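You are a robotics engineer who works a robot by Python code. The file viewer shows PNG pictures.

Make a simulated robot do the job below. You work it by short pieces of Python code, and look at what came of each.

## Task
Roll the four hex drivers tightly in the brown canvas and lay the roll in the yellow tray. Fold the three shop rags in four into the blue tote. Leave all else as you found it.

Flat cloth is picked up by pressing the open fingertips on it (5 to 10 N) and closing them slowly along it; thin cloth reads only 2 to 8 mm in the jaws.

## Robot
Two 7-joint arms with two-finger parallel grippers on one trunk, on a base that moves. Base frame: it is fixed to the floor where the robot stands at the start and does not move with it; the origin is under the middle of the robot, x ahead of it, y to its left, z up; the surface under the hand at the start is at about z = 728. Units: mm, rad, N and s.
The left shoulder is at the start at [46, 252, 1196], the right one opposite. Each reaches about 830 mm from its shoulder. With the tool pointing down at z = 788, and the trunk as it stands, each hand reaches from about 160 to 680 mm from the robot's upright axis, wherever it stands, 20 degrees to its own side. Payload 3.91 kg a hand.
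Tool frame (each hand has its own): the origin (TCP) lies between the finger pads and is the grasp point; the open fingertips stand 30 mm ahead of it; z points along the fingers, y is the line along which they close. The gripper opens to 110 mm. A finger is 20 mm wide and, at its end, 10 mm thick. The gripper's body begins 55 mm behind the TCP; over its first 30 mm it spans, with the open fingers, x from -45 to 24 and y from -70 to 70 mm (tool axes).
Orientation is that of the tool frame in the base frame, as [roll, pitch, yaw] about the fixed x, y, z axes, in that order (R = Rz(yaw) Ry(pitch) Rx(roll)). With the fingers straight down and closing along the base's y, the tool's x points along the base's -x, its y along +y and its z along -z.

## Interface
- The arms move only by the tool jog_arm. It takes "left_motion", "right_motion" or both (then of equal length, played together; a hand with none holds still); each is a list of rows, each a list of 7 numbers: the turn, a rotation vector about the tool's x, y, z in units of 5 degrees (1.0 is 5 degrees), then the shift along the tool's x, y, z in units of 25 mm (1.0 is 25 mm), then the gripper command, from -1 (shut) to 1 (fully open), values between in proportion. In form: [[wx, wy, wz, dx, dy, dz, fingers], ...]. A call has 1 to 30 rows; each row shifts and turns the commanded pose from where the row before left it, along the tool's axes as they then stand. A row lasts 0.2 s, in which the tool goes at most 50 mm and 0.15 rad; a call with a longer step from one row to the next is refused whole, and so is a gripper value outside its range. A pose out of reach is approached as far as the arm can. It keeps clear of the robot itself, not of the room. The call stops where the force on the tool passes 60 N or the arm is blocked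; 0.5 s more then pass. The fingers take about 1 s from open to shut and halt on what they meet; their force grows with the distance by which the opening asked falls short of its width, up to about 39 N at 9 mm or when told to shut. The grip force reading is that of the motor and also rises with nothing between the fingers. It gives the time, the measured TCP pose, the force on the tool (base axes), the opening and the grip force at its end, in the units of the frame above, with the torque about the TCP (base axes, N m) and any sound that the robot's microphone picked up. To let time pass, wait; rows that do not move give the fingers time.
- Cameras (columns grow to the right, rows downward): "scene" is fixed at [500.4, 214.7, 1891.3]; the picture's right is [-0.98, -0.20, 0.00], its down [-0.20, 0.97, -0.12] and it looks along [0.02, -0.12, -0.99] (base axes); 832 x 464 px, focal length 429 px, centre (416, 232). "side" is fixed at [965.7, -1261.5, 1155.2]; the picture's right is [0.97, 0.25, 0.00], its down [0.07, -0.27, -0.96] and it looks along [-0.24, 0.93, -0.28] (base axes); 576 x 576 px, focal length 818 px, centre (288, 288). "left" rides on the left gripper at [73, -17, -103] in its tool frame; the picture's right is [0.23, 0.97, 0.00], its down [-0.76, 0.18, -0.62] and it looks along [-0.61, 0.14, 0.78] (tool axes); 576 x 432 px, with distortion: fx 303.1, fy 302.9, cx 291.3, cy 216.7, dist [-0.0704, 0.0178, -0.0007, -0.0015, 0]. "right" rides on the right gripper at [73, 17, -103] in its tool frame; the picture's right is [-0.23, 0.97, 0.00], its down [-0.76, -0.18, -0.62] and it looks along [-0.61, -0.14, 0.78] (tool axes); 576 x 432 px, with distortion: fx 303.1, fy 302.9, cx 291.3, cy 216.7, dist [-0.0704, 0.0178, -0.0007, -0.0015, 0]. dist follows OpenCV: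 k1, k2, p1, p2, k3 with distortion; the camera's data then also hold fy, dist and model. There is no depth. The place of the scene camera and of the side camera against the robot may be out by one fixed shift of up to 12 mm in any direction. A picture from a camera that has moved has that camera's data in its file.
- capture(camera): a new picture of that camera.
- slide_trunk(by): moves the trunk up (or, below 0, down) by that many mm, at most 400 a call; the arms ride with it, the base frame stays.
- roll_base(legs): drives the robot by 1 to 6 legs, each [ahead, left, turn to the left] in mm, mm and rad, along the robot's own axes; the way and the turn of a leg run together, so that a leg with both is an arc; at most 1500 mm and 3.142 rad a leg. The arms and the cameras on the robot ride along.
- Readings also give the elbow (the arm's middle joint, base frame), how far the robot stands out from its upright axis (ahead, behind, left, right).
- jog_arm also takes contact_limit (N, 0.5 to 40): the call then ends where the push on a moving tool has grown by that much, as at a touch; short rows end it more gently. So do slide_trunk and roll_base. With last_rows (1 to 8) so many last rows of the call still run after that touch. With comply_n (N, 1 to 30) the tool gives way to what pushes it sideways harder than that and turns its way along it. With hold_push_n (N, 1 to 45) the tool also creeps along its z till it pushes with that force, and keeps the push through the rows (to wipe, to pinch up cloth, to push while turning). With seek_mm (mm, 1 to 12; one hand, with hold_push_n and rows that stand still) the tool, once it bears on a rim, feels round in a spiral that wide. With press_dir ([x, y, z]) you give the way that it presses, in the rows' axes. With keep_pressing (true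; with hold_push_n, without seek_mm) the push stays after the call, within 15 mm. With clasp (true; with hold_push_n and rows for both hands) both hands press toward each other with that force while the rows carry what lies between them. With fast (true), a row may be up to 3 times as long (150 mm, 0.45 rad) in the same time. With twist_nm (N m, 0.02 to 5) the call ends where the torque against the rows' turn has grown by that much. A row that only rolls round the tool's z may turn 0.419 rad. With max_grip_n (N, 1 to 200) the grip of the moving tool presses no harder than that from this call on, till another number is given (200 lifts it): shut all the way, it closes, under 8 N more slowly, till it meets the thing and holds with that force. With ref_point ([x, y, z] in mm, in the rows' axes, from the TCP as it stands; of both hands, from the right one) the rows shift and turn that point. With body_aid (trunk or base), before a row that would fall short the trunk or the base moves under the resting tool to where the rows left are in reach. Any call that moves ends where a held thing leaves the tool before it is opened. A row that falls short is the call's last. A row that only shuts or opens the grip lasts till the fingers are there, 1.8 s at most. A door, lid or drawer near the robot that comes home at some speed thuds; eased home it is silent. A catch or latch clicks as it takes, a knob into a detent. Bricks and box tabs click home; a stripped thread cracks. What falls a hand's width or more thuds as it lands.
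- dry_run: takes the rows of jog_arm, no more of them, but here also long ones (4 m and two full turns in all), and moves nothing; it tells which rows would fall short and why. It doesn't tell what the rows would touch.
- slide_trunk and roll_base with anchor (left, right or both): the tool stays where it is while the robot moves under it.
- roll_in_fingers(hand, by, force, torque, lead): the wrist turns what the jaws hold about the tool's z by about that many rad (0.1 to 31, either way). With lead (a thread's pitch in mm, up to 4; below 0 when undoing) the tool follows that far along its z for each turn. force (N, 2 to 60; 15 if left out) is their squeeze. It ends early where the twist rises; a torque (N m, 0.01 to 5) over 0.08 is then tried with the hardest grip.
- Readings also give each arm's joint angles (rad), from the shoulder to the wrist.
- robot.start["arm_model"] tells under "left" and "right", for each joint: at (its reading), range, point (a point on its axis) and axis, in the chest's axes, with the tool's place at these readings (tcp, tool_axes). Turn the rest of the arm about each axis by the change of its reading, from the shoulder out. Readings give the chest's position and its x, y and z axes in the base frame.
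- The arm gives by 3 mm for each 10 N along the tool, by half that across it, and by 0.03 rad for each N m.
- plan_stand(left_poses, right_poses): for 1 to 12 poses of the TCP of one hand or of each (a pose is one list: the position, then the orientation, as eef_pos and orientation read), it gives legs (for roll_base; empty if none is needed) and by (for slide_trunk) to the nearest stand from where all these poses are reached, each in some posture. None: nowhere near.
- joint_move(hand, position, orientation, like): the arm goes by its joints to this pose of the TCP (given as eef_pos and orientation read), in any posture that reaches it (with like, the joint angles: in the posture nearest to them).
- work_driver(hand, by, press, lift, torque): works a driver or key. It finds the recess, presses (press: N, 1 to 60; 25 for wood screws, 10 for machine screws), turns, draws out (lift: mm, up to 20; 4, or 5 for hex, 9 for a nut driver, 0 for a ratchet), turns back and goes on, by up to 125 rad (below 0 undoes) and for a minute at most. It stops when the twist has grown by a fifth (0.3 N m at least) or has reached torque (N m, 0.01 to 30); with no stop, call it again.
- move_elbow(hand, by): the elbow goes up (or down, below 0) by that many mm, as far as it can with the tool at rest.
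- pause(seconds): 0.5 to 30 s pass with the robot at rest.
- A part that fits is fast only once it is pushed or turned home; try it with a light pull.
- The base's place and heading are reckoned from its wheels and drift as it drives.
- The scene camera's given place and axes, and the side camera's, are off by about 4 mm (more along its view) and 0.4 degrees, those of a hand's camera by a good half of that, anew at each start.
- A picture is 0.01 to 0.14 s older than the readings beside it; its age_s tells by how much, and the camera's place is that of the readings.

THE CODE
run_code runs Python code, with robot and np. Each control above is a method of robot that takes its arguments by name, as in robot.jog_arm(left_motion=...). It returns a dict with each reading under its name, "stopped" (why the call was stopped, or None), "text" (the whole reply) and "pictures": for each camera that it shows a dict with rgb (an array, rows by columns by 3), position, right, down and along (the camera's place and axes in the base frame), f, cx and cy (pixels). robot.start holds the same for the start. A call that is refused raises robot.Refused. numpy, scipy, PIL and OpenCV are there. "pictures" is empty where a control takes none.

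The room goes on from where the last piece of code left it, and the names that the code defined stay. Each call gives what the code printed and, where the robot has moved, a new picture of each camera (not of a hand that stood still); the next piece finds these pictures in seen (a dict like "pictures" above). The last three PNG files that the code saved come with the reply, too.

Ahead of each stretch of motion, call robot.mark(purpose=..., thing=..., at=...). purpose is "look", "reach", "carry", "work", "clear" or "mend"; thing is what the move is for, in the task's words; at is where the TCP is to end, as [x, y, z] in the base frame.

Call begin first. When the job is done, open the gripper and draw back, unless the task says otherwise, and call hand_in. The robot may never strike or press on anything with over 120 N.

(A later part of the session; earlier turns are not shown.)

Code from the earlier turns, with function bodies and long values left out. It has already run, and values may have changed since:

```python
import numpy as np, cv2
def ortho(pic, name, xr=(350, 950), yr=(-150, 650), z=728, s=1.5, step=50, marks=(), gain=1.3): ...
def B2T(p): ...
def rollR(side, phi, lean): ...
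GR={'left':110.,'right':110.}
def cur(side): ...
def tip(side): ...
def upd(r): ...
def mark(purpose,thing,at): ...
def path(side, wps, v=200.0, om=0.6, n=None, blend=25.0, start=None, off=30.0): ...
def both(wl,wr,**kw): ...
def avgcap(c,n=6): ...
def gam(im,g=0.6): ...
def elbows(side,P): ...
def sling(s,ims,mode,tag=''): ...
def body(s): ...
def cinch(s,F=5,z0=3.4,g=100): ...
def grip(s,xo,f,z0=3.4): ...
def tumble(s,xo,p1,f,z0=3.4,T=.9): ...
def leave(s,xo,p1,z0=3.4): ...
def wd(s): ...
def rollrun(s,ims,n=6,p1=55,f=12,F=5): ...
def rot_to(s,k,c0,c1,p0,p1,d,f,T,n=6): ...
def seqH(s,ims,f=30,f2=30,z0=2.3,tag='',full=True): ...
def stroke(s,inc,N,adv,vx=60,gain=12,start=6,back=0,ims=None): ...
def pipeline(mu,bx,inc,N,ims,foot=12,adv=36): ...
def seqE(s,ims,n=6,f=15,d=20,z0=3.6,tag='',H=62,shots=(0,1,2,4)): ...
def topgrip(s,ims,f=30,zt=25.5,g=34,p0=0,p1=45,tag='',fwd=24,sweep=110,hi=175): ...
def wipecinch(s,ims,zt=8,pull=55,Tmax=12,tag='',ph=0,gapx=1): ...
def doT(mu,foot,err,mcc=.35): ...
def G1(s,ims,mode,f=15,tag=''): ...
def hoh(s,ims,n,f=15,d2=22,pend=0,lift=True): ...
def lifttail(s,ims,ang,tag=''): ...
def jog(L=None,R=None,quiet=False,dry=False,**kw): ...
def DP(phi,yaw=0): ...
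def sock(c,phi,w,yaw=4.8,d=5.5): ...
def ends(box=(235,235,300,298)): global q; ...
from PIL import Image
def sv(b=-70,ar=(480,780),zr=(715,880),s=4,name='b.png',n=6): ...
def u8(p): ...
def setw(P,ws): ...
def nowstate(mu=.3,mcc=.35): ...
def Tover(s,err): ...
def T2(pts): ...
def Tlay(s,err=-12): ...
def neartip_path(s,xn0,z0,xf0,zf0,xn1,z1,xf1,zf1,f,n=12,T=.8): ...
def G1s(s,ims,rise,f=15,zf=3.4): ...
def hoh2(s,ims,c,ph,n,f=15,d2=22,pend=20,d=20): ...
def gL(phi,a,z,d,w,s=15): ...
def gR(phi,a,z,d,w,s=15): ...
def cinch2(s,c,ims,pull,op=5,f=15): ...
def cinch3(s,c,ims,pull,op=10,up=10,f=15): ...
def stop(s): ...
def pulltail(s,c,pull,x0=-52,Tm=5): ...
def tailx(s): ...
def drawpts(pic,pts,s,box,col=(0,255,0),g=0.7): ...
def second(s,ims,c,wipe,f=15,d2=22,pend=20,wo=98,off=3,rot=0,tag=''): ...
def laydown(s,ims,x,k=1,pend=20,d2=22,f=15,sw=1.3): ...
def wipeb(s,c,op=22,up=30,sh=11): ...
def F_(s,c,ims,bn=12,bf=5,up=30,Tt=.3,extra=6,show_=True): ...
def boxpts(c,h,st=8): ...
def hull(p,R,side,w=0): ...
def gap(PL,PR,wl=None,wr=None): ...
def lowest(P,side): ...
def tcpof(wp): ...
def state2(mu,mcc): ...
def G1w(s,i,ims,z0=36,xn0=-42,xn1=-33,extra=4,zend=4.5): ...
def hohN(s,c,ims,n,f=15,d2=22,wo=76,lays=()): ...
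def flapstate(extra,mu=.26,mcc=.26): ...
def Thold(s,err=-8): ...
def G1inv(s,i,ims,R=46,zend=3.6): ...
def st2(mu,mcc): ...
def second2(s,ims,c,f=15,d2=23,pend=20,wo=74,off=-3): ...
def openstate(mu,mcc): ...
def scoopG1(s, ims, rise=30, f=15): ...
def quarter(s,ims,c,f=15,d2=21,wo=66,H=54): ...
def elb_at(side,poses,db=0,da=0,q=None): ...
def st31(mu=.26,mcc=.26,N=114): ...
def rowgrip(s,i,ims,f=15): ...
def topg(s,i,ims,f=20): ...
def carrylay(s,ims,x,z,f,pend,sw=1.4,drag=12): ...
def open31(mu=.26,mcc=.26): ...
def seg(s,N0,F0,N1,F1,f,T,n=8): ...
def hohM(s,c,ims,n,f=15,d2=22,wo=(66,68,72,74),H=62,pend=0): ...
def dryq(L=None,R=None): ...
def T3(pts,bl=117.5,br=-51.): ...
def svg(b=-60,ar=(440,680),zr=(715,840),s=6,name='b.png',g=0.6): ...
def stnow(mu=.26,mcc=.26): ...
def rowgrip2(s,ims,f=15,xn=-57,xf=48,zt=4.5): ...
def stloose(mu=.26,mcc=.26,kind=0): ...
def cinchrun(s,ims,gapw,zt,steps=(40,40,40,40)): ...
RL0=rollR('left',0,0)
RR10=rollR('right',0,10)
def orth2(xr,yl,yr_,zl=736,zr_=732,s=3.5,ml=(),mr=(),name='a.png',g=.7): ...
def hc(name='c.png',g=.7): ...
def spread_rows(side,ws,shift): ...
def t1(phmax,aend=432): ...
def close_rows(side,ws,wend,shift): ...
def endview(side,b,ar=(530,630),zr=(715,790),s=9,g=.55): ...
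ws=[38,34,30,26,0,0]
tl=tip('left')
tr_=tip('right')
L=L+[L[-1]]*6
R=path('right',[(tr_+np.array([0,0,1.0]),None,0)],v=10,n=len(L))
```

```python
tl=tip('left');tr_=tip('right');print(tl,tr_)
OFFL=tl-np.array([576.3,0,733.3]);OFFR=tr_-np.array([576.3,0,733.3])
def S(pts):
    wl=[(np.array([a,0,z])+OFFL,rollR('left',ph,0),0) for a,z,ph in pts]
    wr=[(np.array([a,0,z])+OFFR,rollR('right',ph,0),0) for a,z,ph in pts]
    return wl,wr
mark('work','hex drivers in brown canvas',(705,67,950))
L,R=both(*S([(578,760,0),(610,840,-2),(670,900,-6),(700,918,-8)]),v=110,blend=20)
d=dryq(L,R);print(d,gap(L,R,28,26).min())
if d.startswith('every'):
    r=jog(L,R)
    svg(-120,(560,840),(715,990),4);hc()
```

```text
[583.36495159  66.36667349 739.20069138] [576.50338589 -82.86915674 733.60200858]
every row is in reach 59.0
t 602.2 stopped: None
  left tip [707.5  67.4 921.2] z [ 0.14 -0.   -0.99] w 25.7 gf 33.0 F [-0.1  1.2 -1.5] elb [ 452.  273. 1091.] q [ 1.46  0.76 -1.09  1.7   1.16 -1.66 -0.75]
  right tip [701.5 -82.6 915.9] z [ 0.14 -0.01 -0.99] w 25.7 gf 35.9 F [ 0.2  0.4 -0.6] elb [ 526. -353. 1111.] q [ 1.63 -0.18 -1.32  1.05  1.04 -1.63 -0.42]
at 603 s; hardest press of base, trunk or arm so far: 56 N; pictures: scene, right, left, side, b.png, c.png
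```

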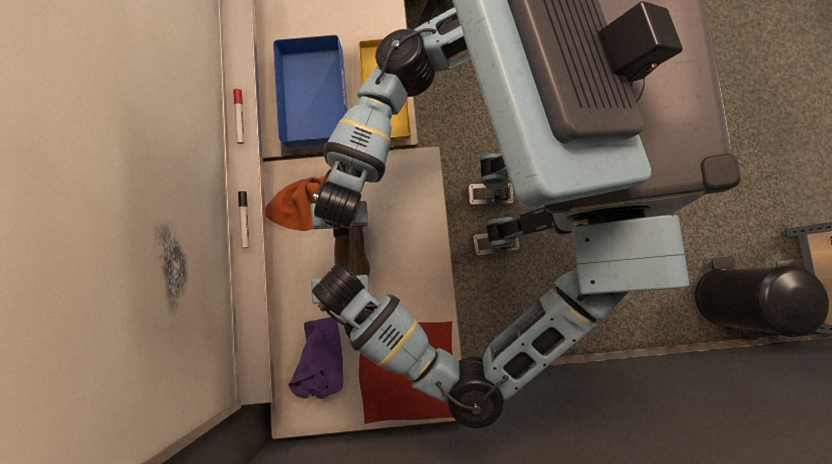

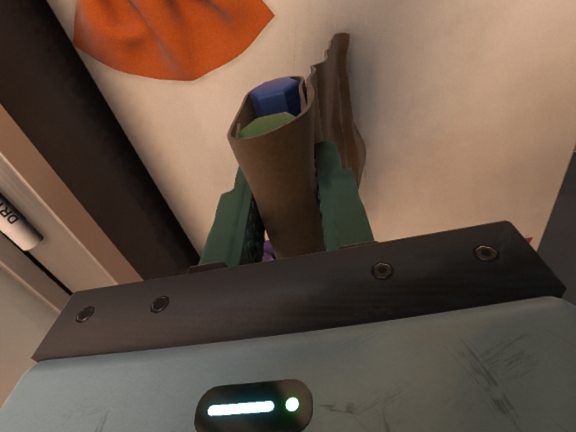

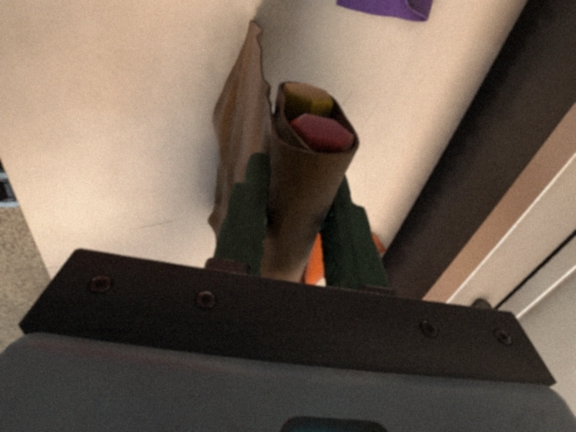

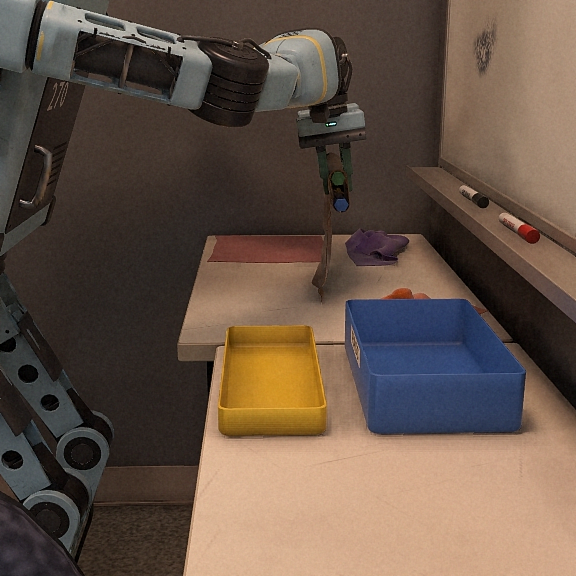

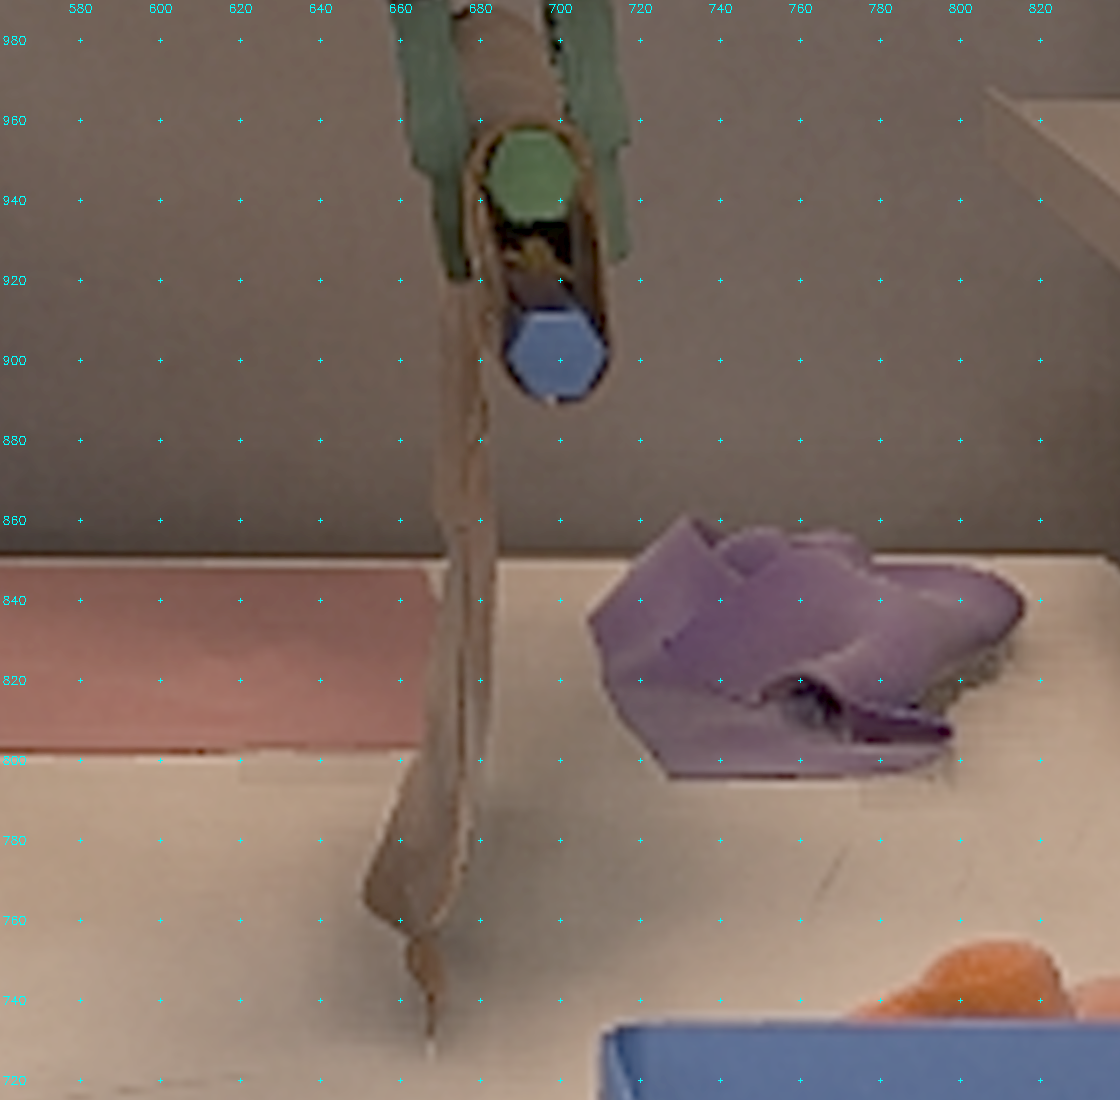

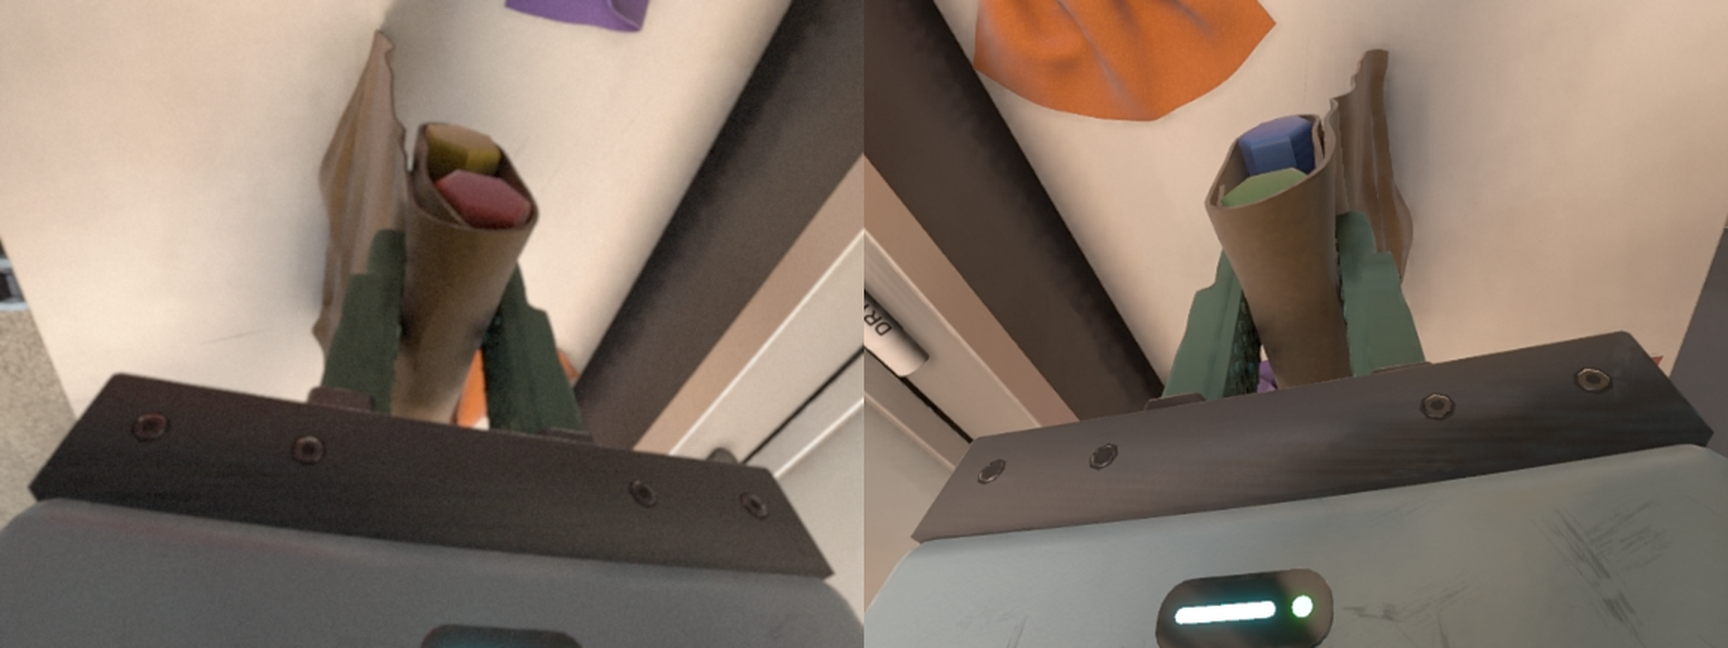

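```python
mark('work','hex drivers in brown canvas',(560,67,800))
L,R=both(*S([(725,926,-10),(744,926,-12),(735,914,-12),(690,878,-10),(620,818,-6),(562,768,-3)]),v=110,blend=12)
d=dryq(L,R);print(d,gap(L,R,28,26).min(),elbows('left',L)[:,1].max())
if d.startswith('every'):
    r=jog(L,R)
    svg(-120,(480,760),(710,840),5);hc()
```

```text
every row is in reach 59.0 310.89960390433924
t 606.5 stopped: None
  left tip [568.4  66.6 773.8] z [ 0.05  0.01 -1.  ] w 25.7 gf 32.9 F [ 0.2  2.3 -1.5] elb [ 376.  311. 1042.] q [ 1.12  0.92 -1.24  1.99  0.97 -1.44 -0.54]
  right tip [561.1 -82.9 768. ] z [ 0.05  0.   -1.  ] w 25.5 gf 36.1 F [ 0.1 -1.4 -1. ] elb [ 486. -385. 1008.] q [ 1.31 -0.08 -1.5   1.38  0.9  -1.55 -0.13]
at 607 s; hardest press of base, trunk or arm so far: 56 N; pictures: scene, right, left, side, b.png, c.png
```

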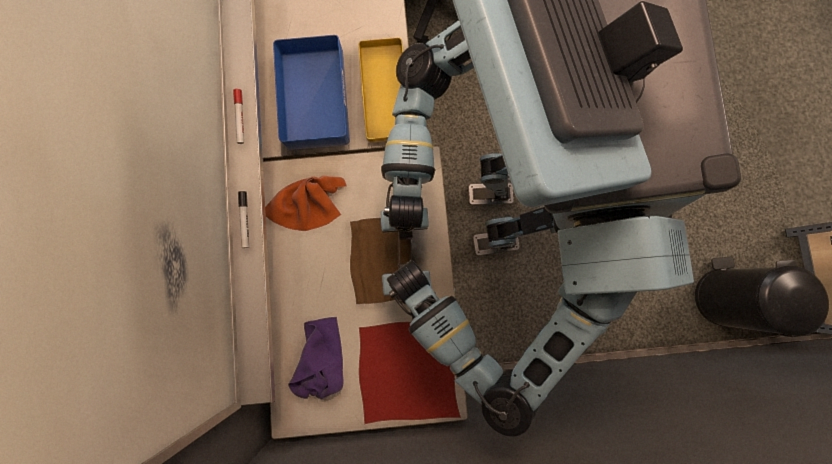

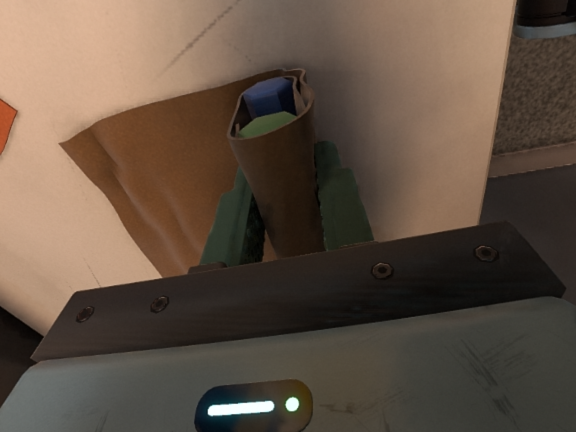

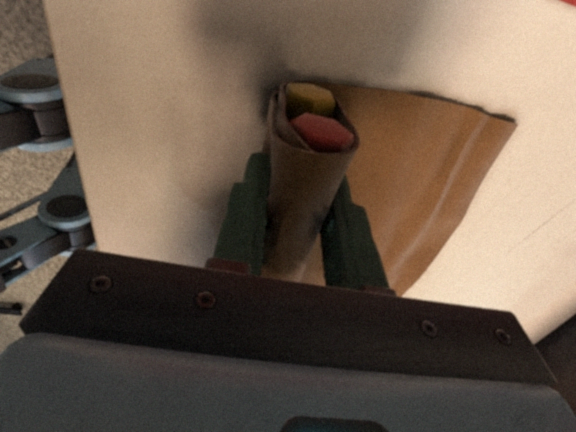

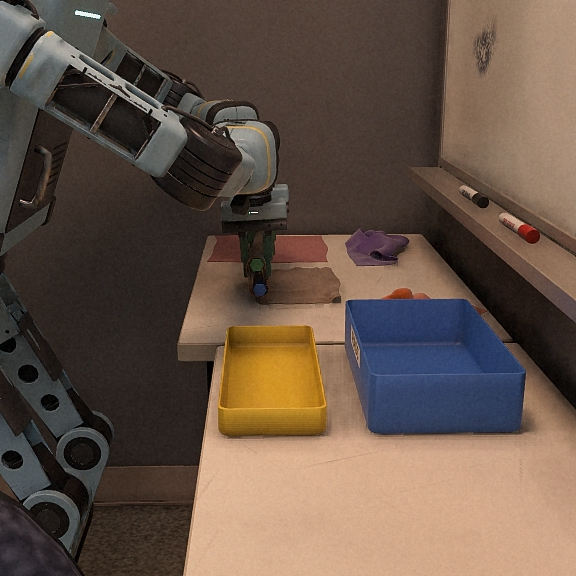

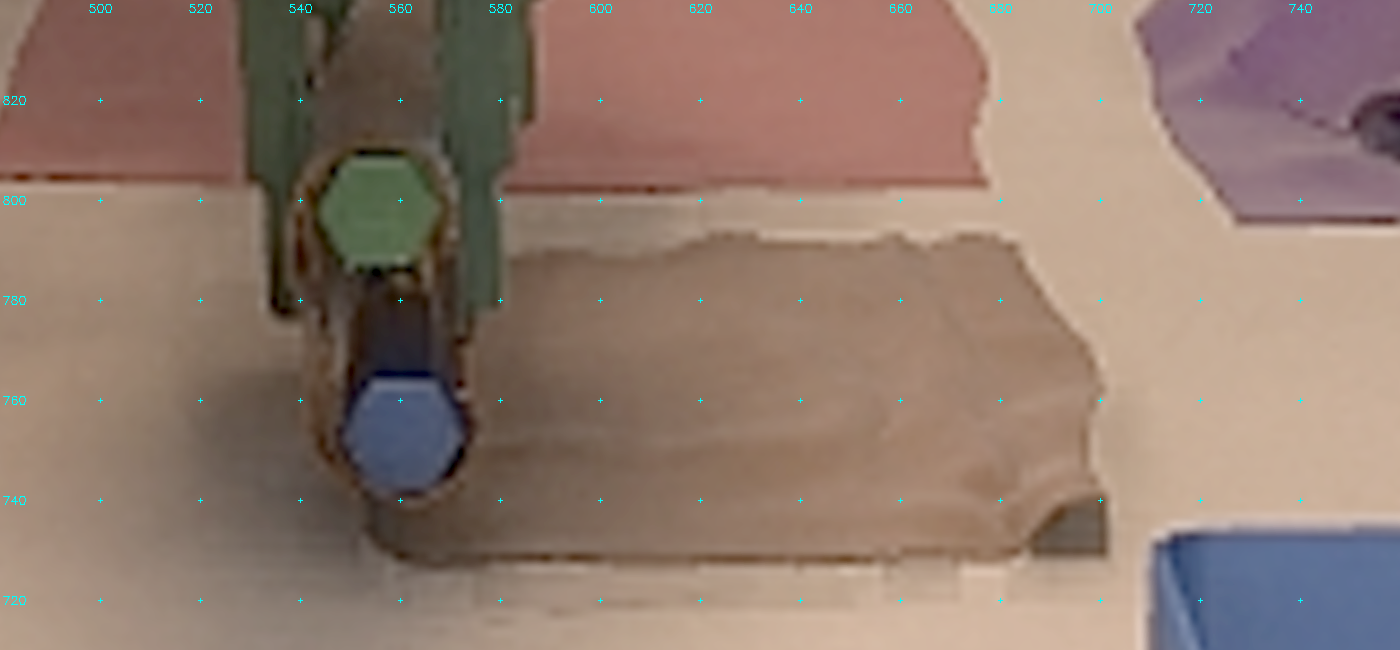

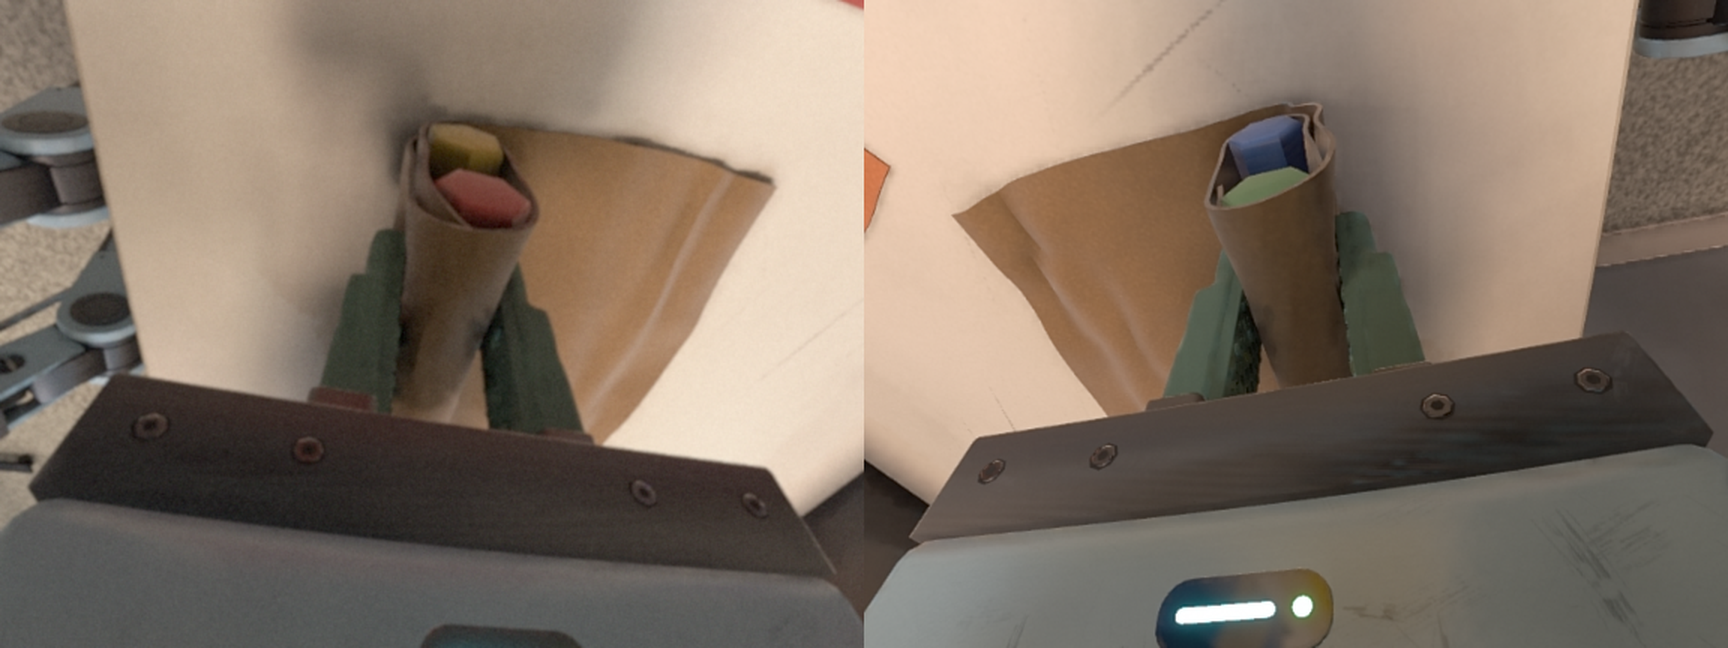

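```python
mark('work','hex drivers in brown canvas',(536,67,778))
L,R=both(*S([(544,757,-6),(542.5,750,-18),(542.5,747,-27)]),v=45,om=0.35,blend=4)
d=dryq(L,R);print(d,gap(L,R,28,26).min(),elbows('left',L)[:,1].max())
if d.startswith('every'):
    r=jog(L,R,contact_limit=8)
    svg(-120,(470,720),(710,830),6);hc()
```

```text
every row is in reach 59.0 333.97511849546686
t 609.2 stopped: None
  left tip [549.6  66.3 753.4] z [ 0.45 -0.01 -0.89] w 25.7 gf 32.8 F [ 0.5  3.1 -0.5] elb [ 318.  334. 1032.] q [ 0.88  1.03 -1.3   2.21  0.31 -1.21 -0.25]
  right tip [542.8 -83.2 747. ] z [ 0.45  0.   -0.89] w 25.7 gf 36.2 F [-0.1 -1.2  0.2] elb [ 473. -387.  991.] q [ 1.27 -0.07 -1.75  1.58  0.46 -1.56  0.2 ]
at 609 s; hardest press of base, trunk or arm so far: 56 N; pictures: scene, right, left, side, b.png, c.png
```

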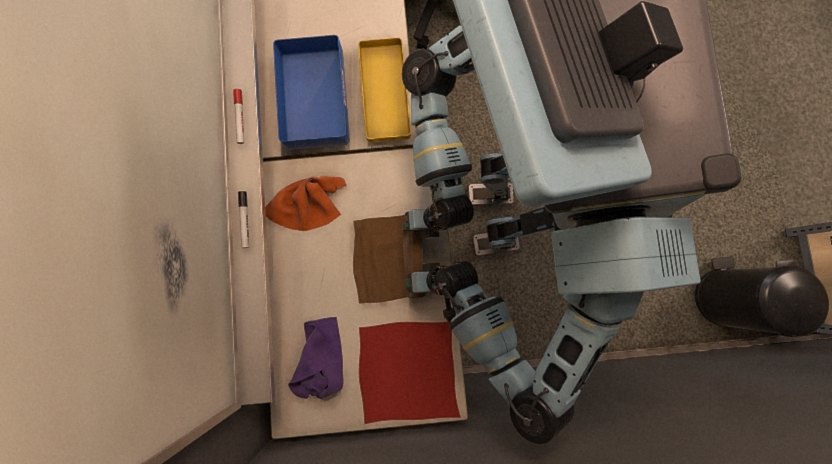

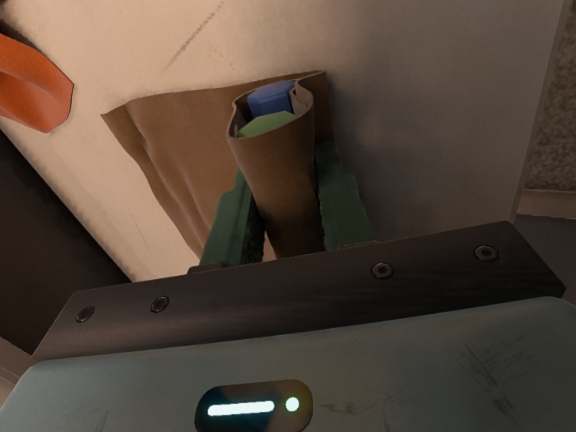

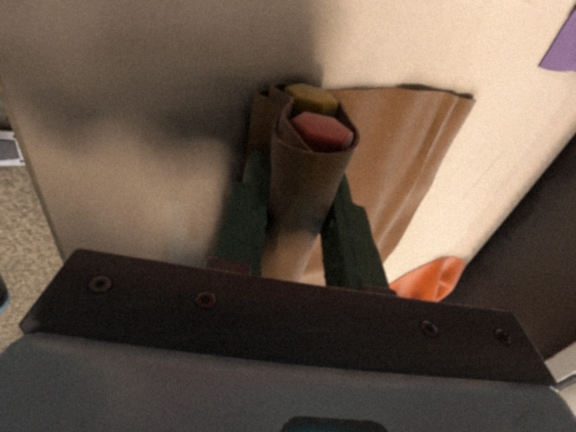

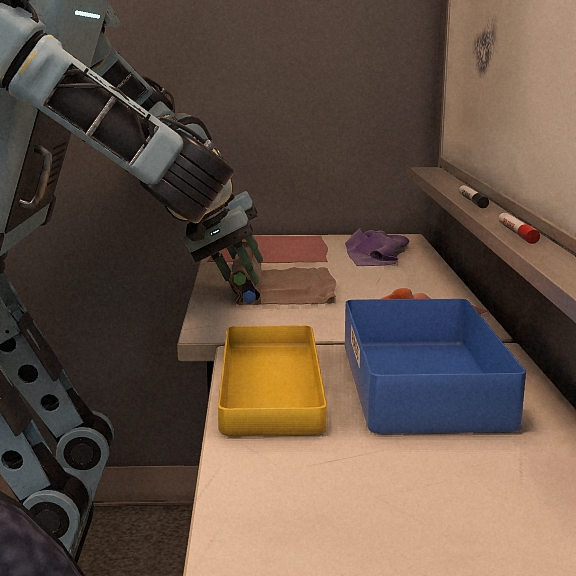

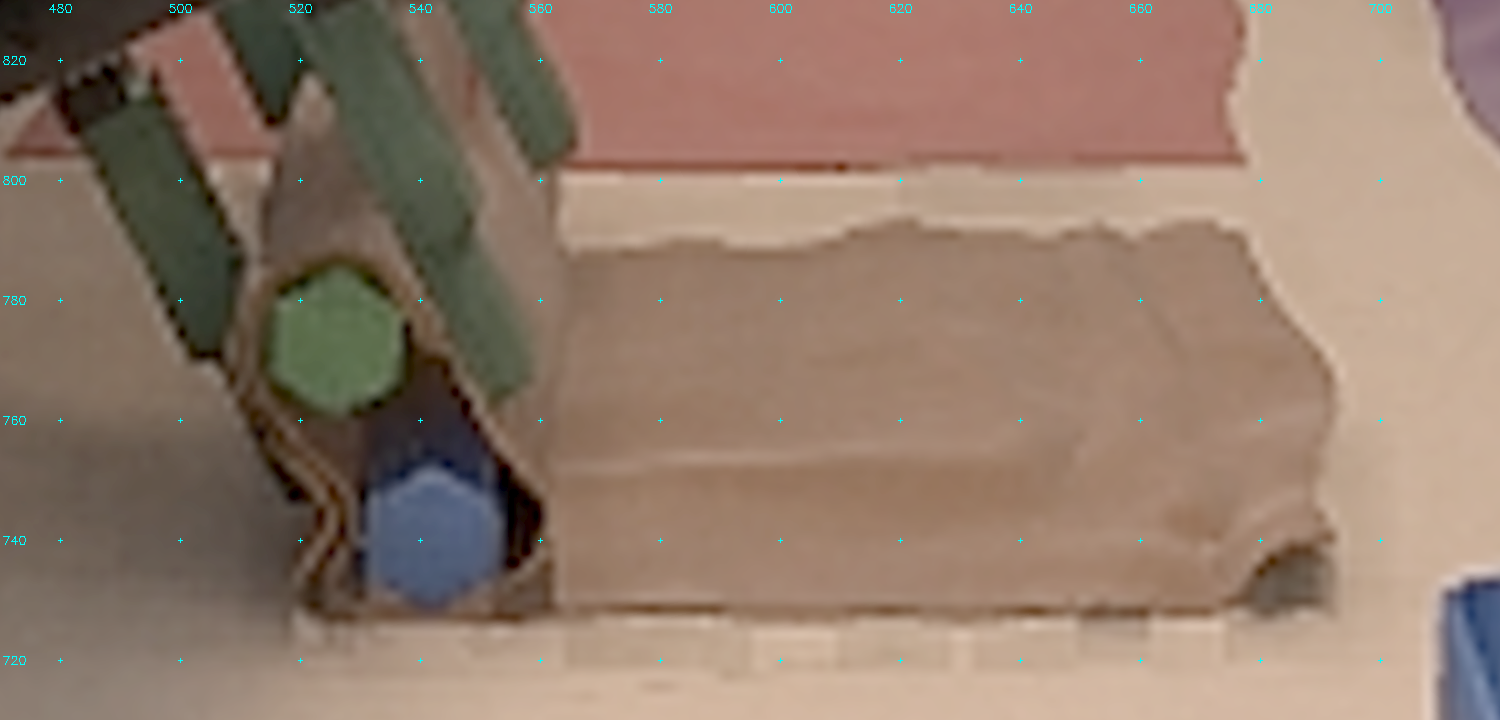

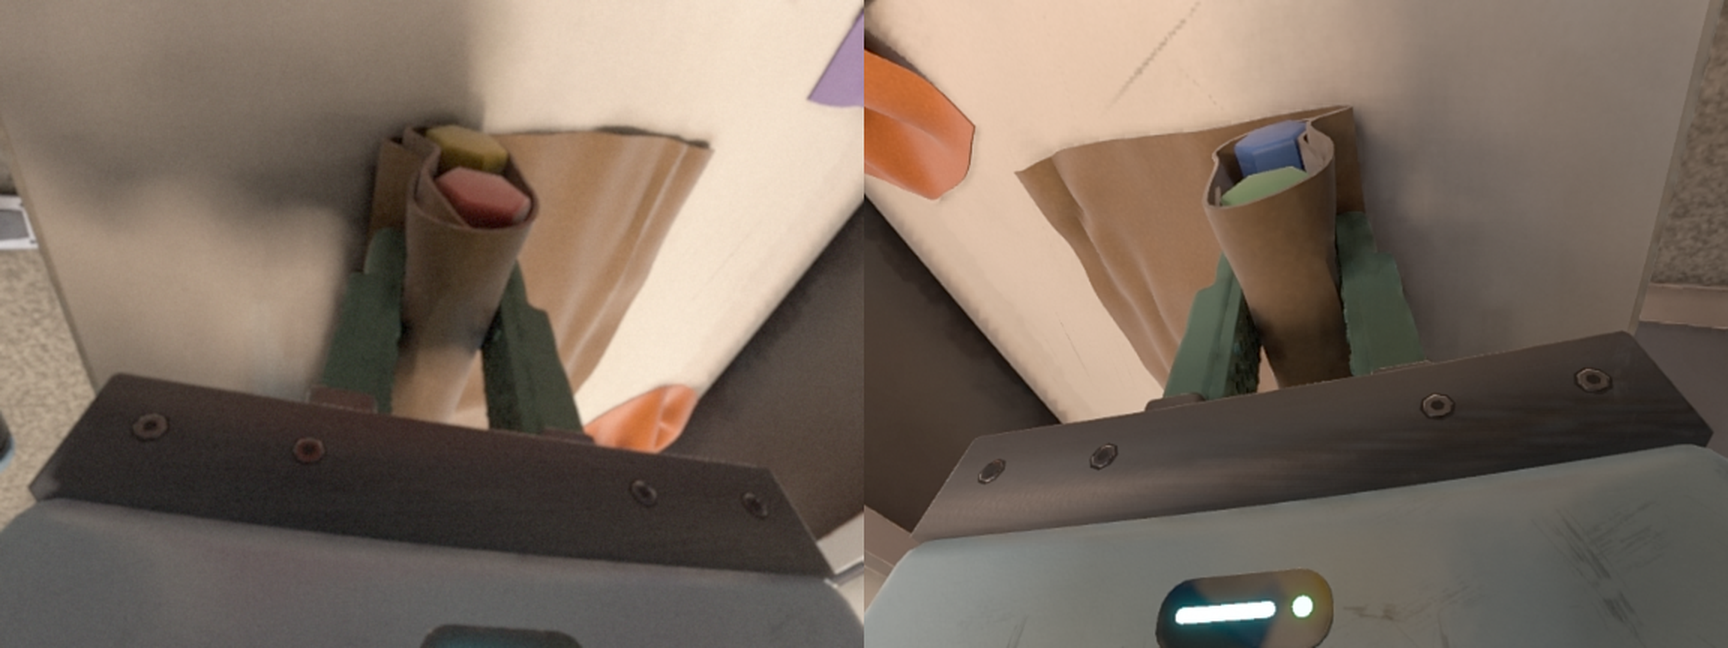

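```python
mark('clear','hex drivers in brown canvas',(540,67,820))
def rel(side):
    p,Rm=cur(side);u=np.array([-np.cos(np.radians(27)),0,-np.sin(np.radians(27))]);out=[]
    for w in (31,37,43,49,49):
        f=(w-25.7)/(49-25.7);out.append((p+u*(w-25.7)/2*0.85+np.array([-1.5,0,4.0])*f,Rm,w))
    return out
L=rel('left');R=rel('right')
GR0=dict(GR);GR['left']=49;GR['right']=49
tl=L[-1][0]+30*L[-1][1][:,2];tr_=R[-1][0]+30*R[-1][1][:,2]
n=5
L+=path('left',[(tl+np.array([-8,0,20]),rollR('left',-24,0),49),(tl+np.array([0,0,45]),rollR('left',-14,0),45)],n=n,start=L[-1][:2])
R+=path('right',[(tr_+np.array([-8,0,20]),rollR('right',-24,0),49),(tr_+np.array([0,0,45]),rollR('right',-14,0),45)],n=n,start=R[-1][:2])
GR.update(GR0)
d=dryq(L,R);print(d,elbows('left',L)[:,1].max())
if d.startswith('every'):
    r=jog(L,R)
    svg(-120,(470,720),(710,830),6);hc()
    sc=avgcap('scene',6);sc['rgb']=gam(sc['rgb'],.7)
    ortho(sc,'a.png',xr=(440,780),yr=(-180,180),z=732,s=3,step=20,gain=1)
```

```text
every row is in reach 339.65285560354073
t 611.5 stopped: None
  left tip [539.4  66.3 798.1] z [ 0.24  0.01 -0.97] w 45.8 gf 0.0 F [ 0.4  1.1 -0.1] elb [ 342.  336. 1051.] q [ 1.03  1.04 -1.23  2.26  0.73 -1.41 -0.39]
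  right tip [532.6 -83.5 791.7] z [ 0.25  0.   -0.97] w 45.8 gf 0.0 F [0.5 0.7 1. ] elb [ 484. -392. 1004.] q [ 1.3  -0.05 -1.58  1.63  0.7  -1.65  0.08]
at 612 s; hardest press of base, trunk or arm so far: 56 N; pictures: scene, right, left, side, b.png, c.png, a.png
```

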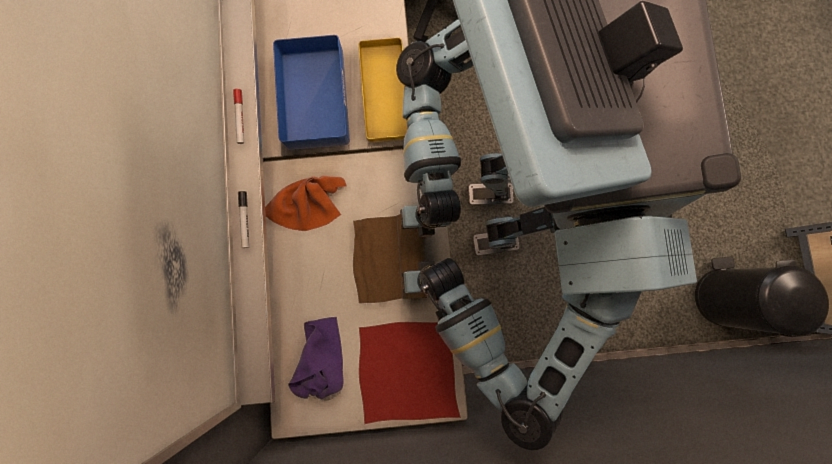

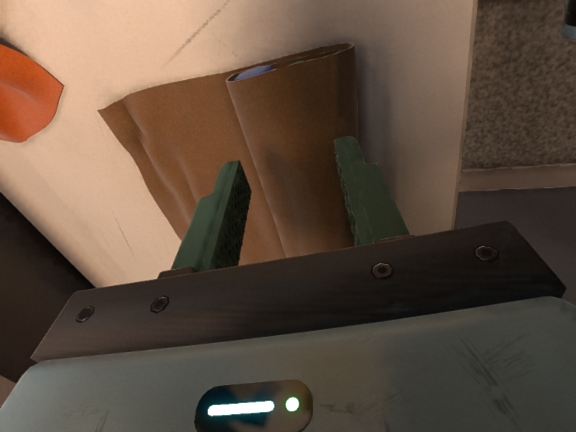

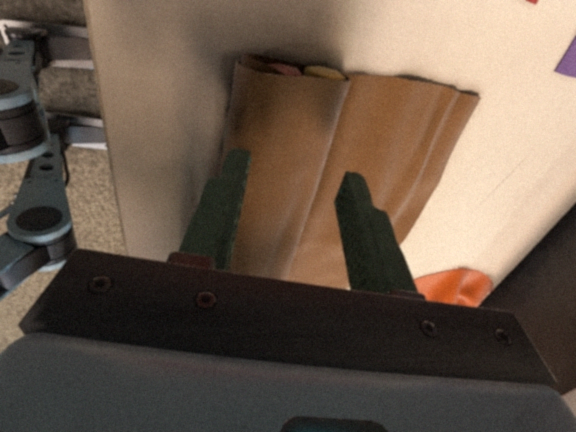

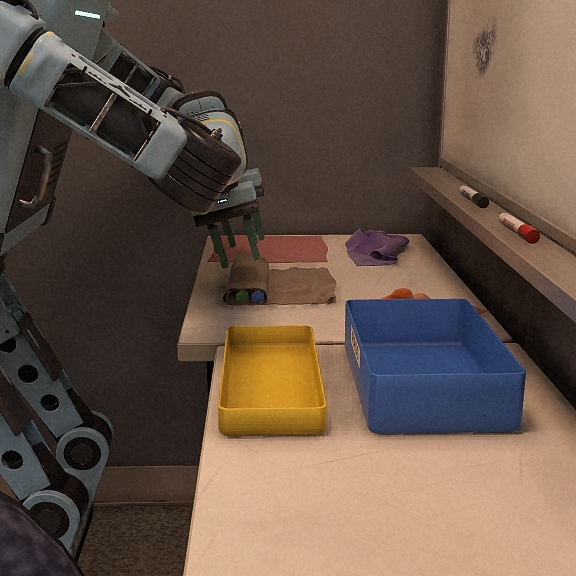

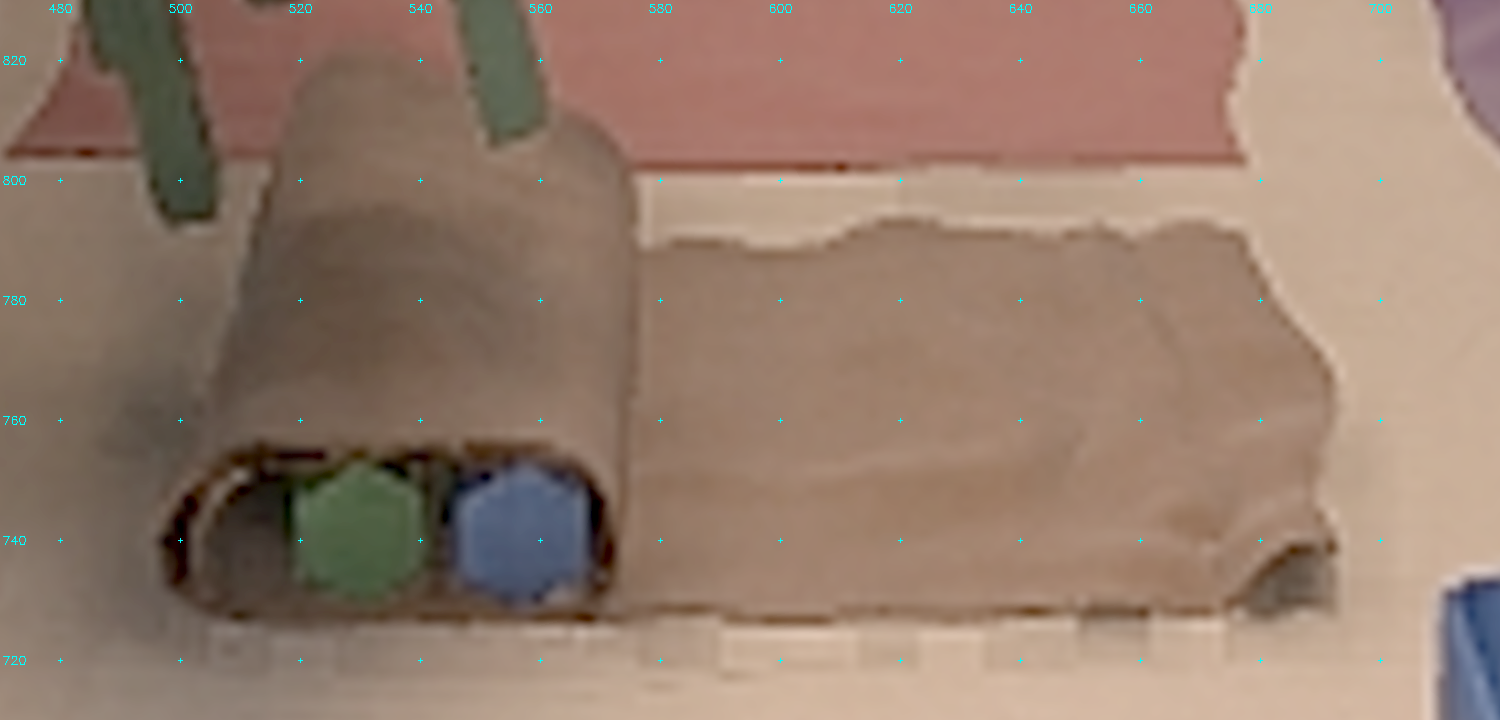

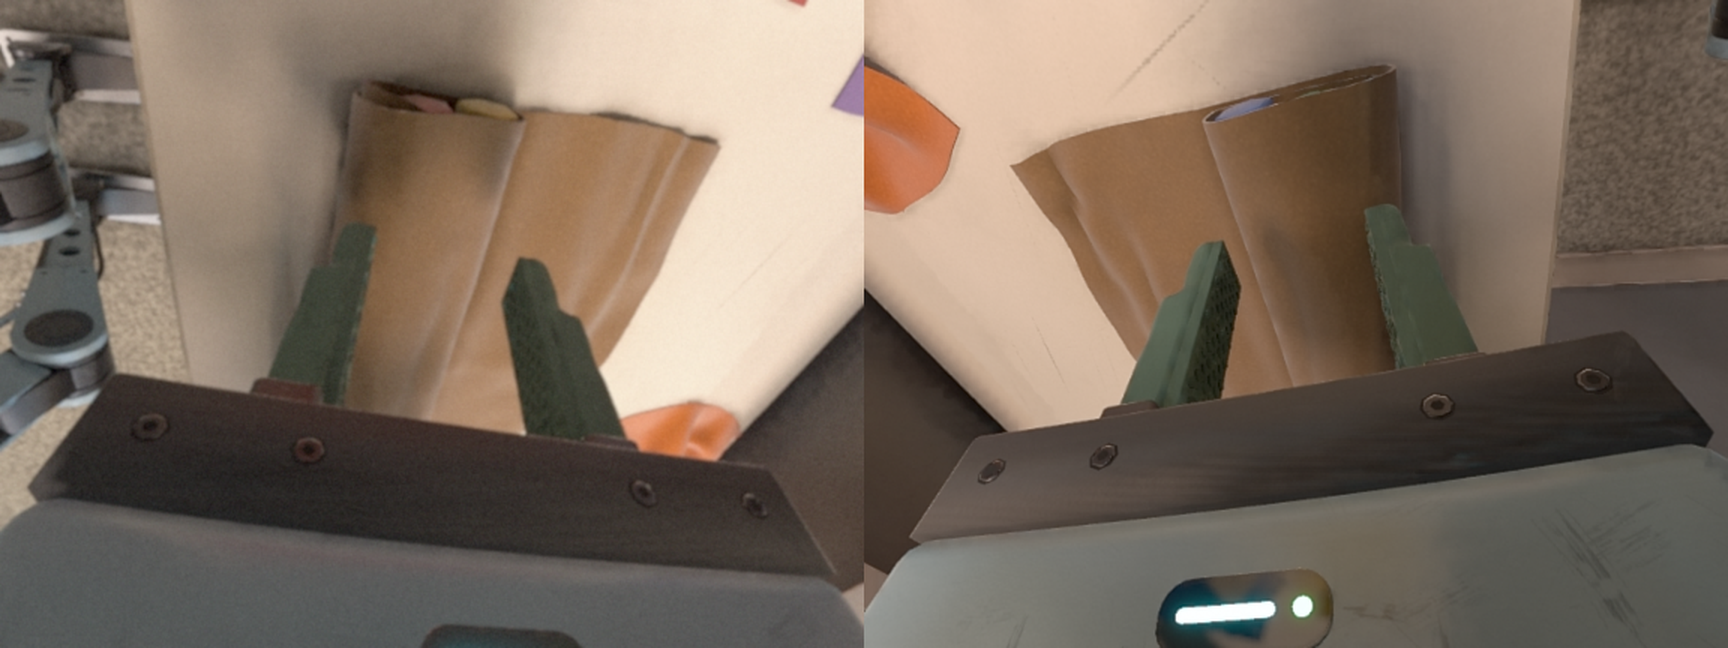

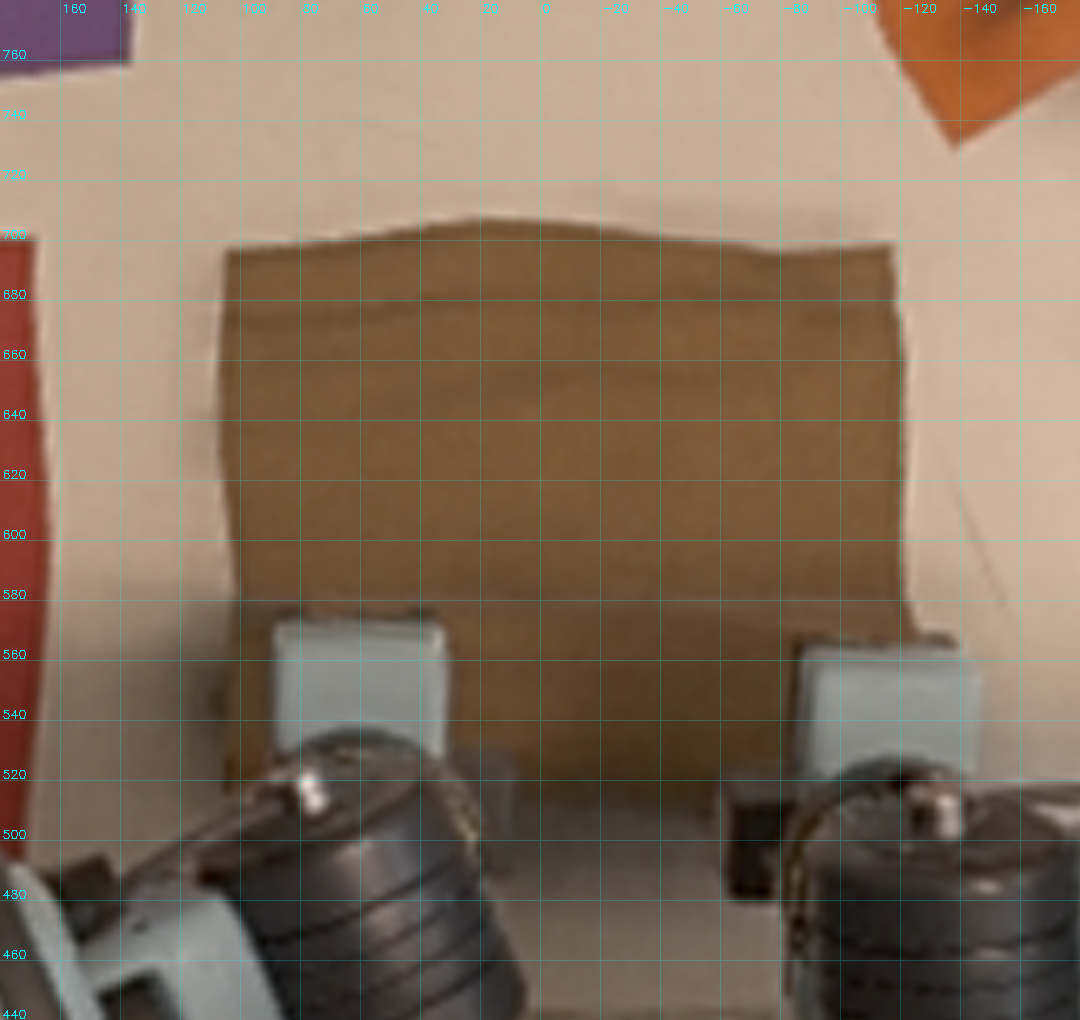

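```python
mark('reach','brown canvas',(672,78,764))
wl=[((600,74,792),rollR('left',-6,0),34),((664,78,765),RL0,26),((672,78,738),RL0,26)]
wr=[((598,-85,788),rollR('right',-6,5),34),((662,-86,760),RR10,26),((670,-86,735),RR10,26)]
L,R=both(wl,wr,v=130,blend=15)
d=dryq(L,R);print(d,gap(L,R).min())
if d.startswith('every'):
    r=jog(L,R)
    orth2((600,740),(30,140),(-150,-40),zl=734,zr_=730,s=6,ml=[tip('left')],mr=[tip('right')])
```

```text
every row is in reach 62.0
t 613.6 stopped: None
  left tip [671.8  78.  737.8] z [-0.   -0.01 -1.  ] w 26.8 gf 0.1 F [0.  1.2 0.4] elb [ 428.  256. 1026.] q [ 1.22  0.7  -1.21  1.46  1.07 -1.39 -0.86]
  right tip [669.4 -85.4 734.4] z [-0.    0.17 -0.99] w 26.8 gf 0.1 F [-0.2  0.5  0.4] elb [ 488. -364. 1018.] q [ 1.33 -0.14 -1.35  0.87  1.03 -1.26 -0.59]
at 614 s; hardest press of base, trunk or arm so far: 56 N; pictures: scene, right, left, side, a.png
```

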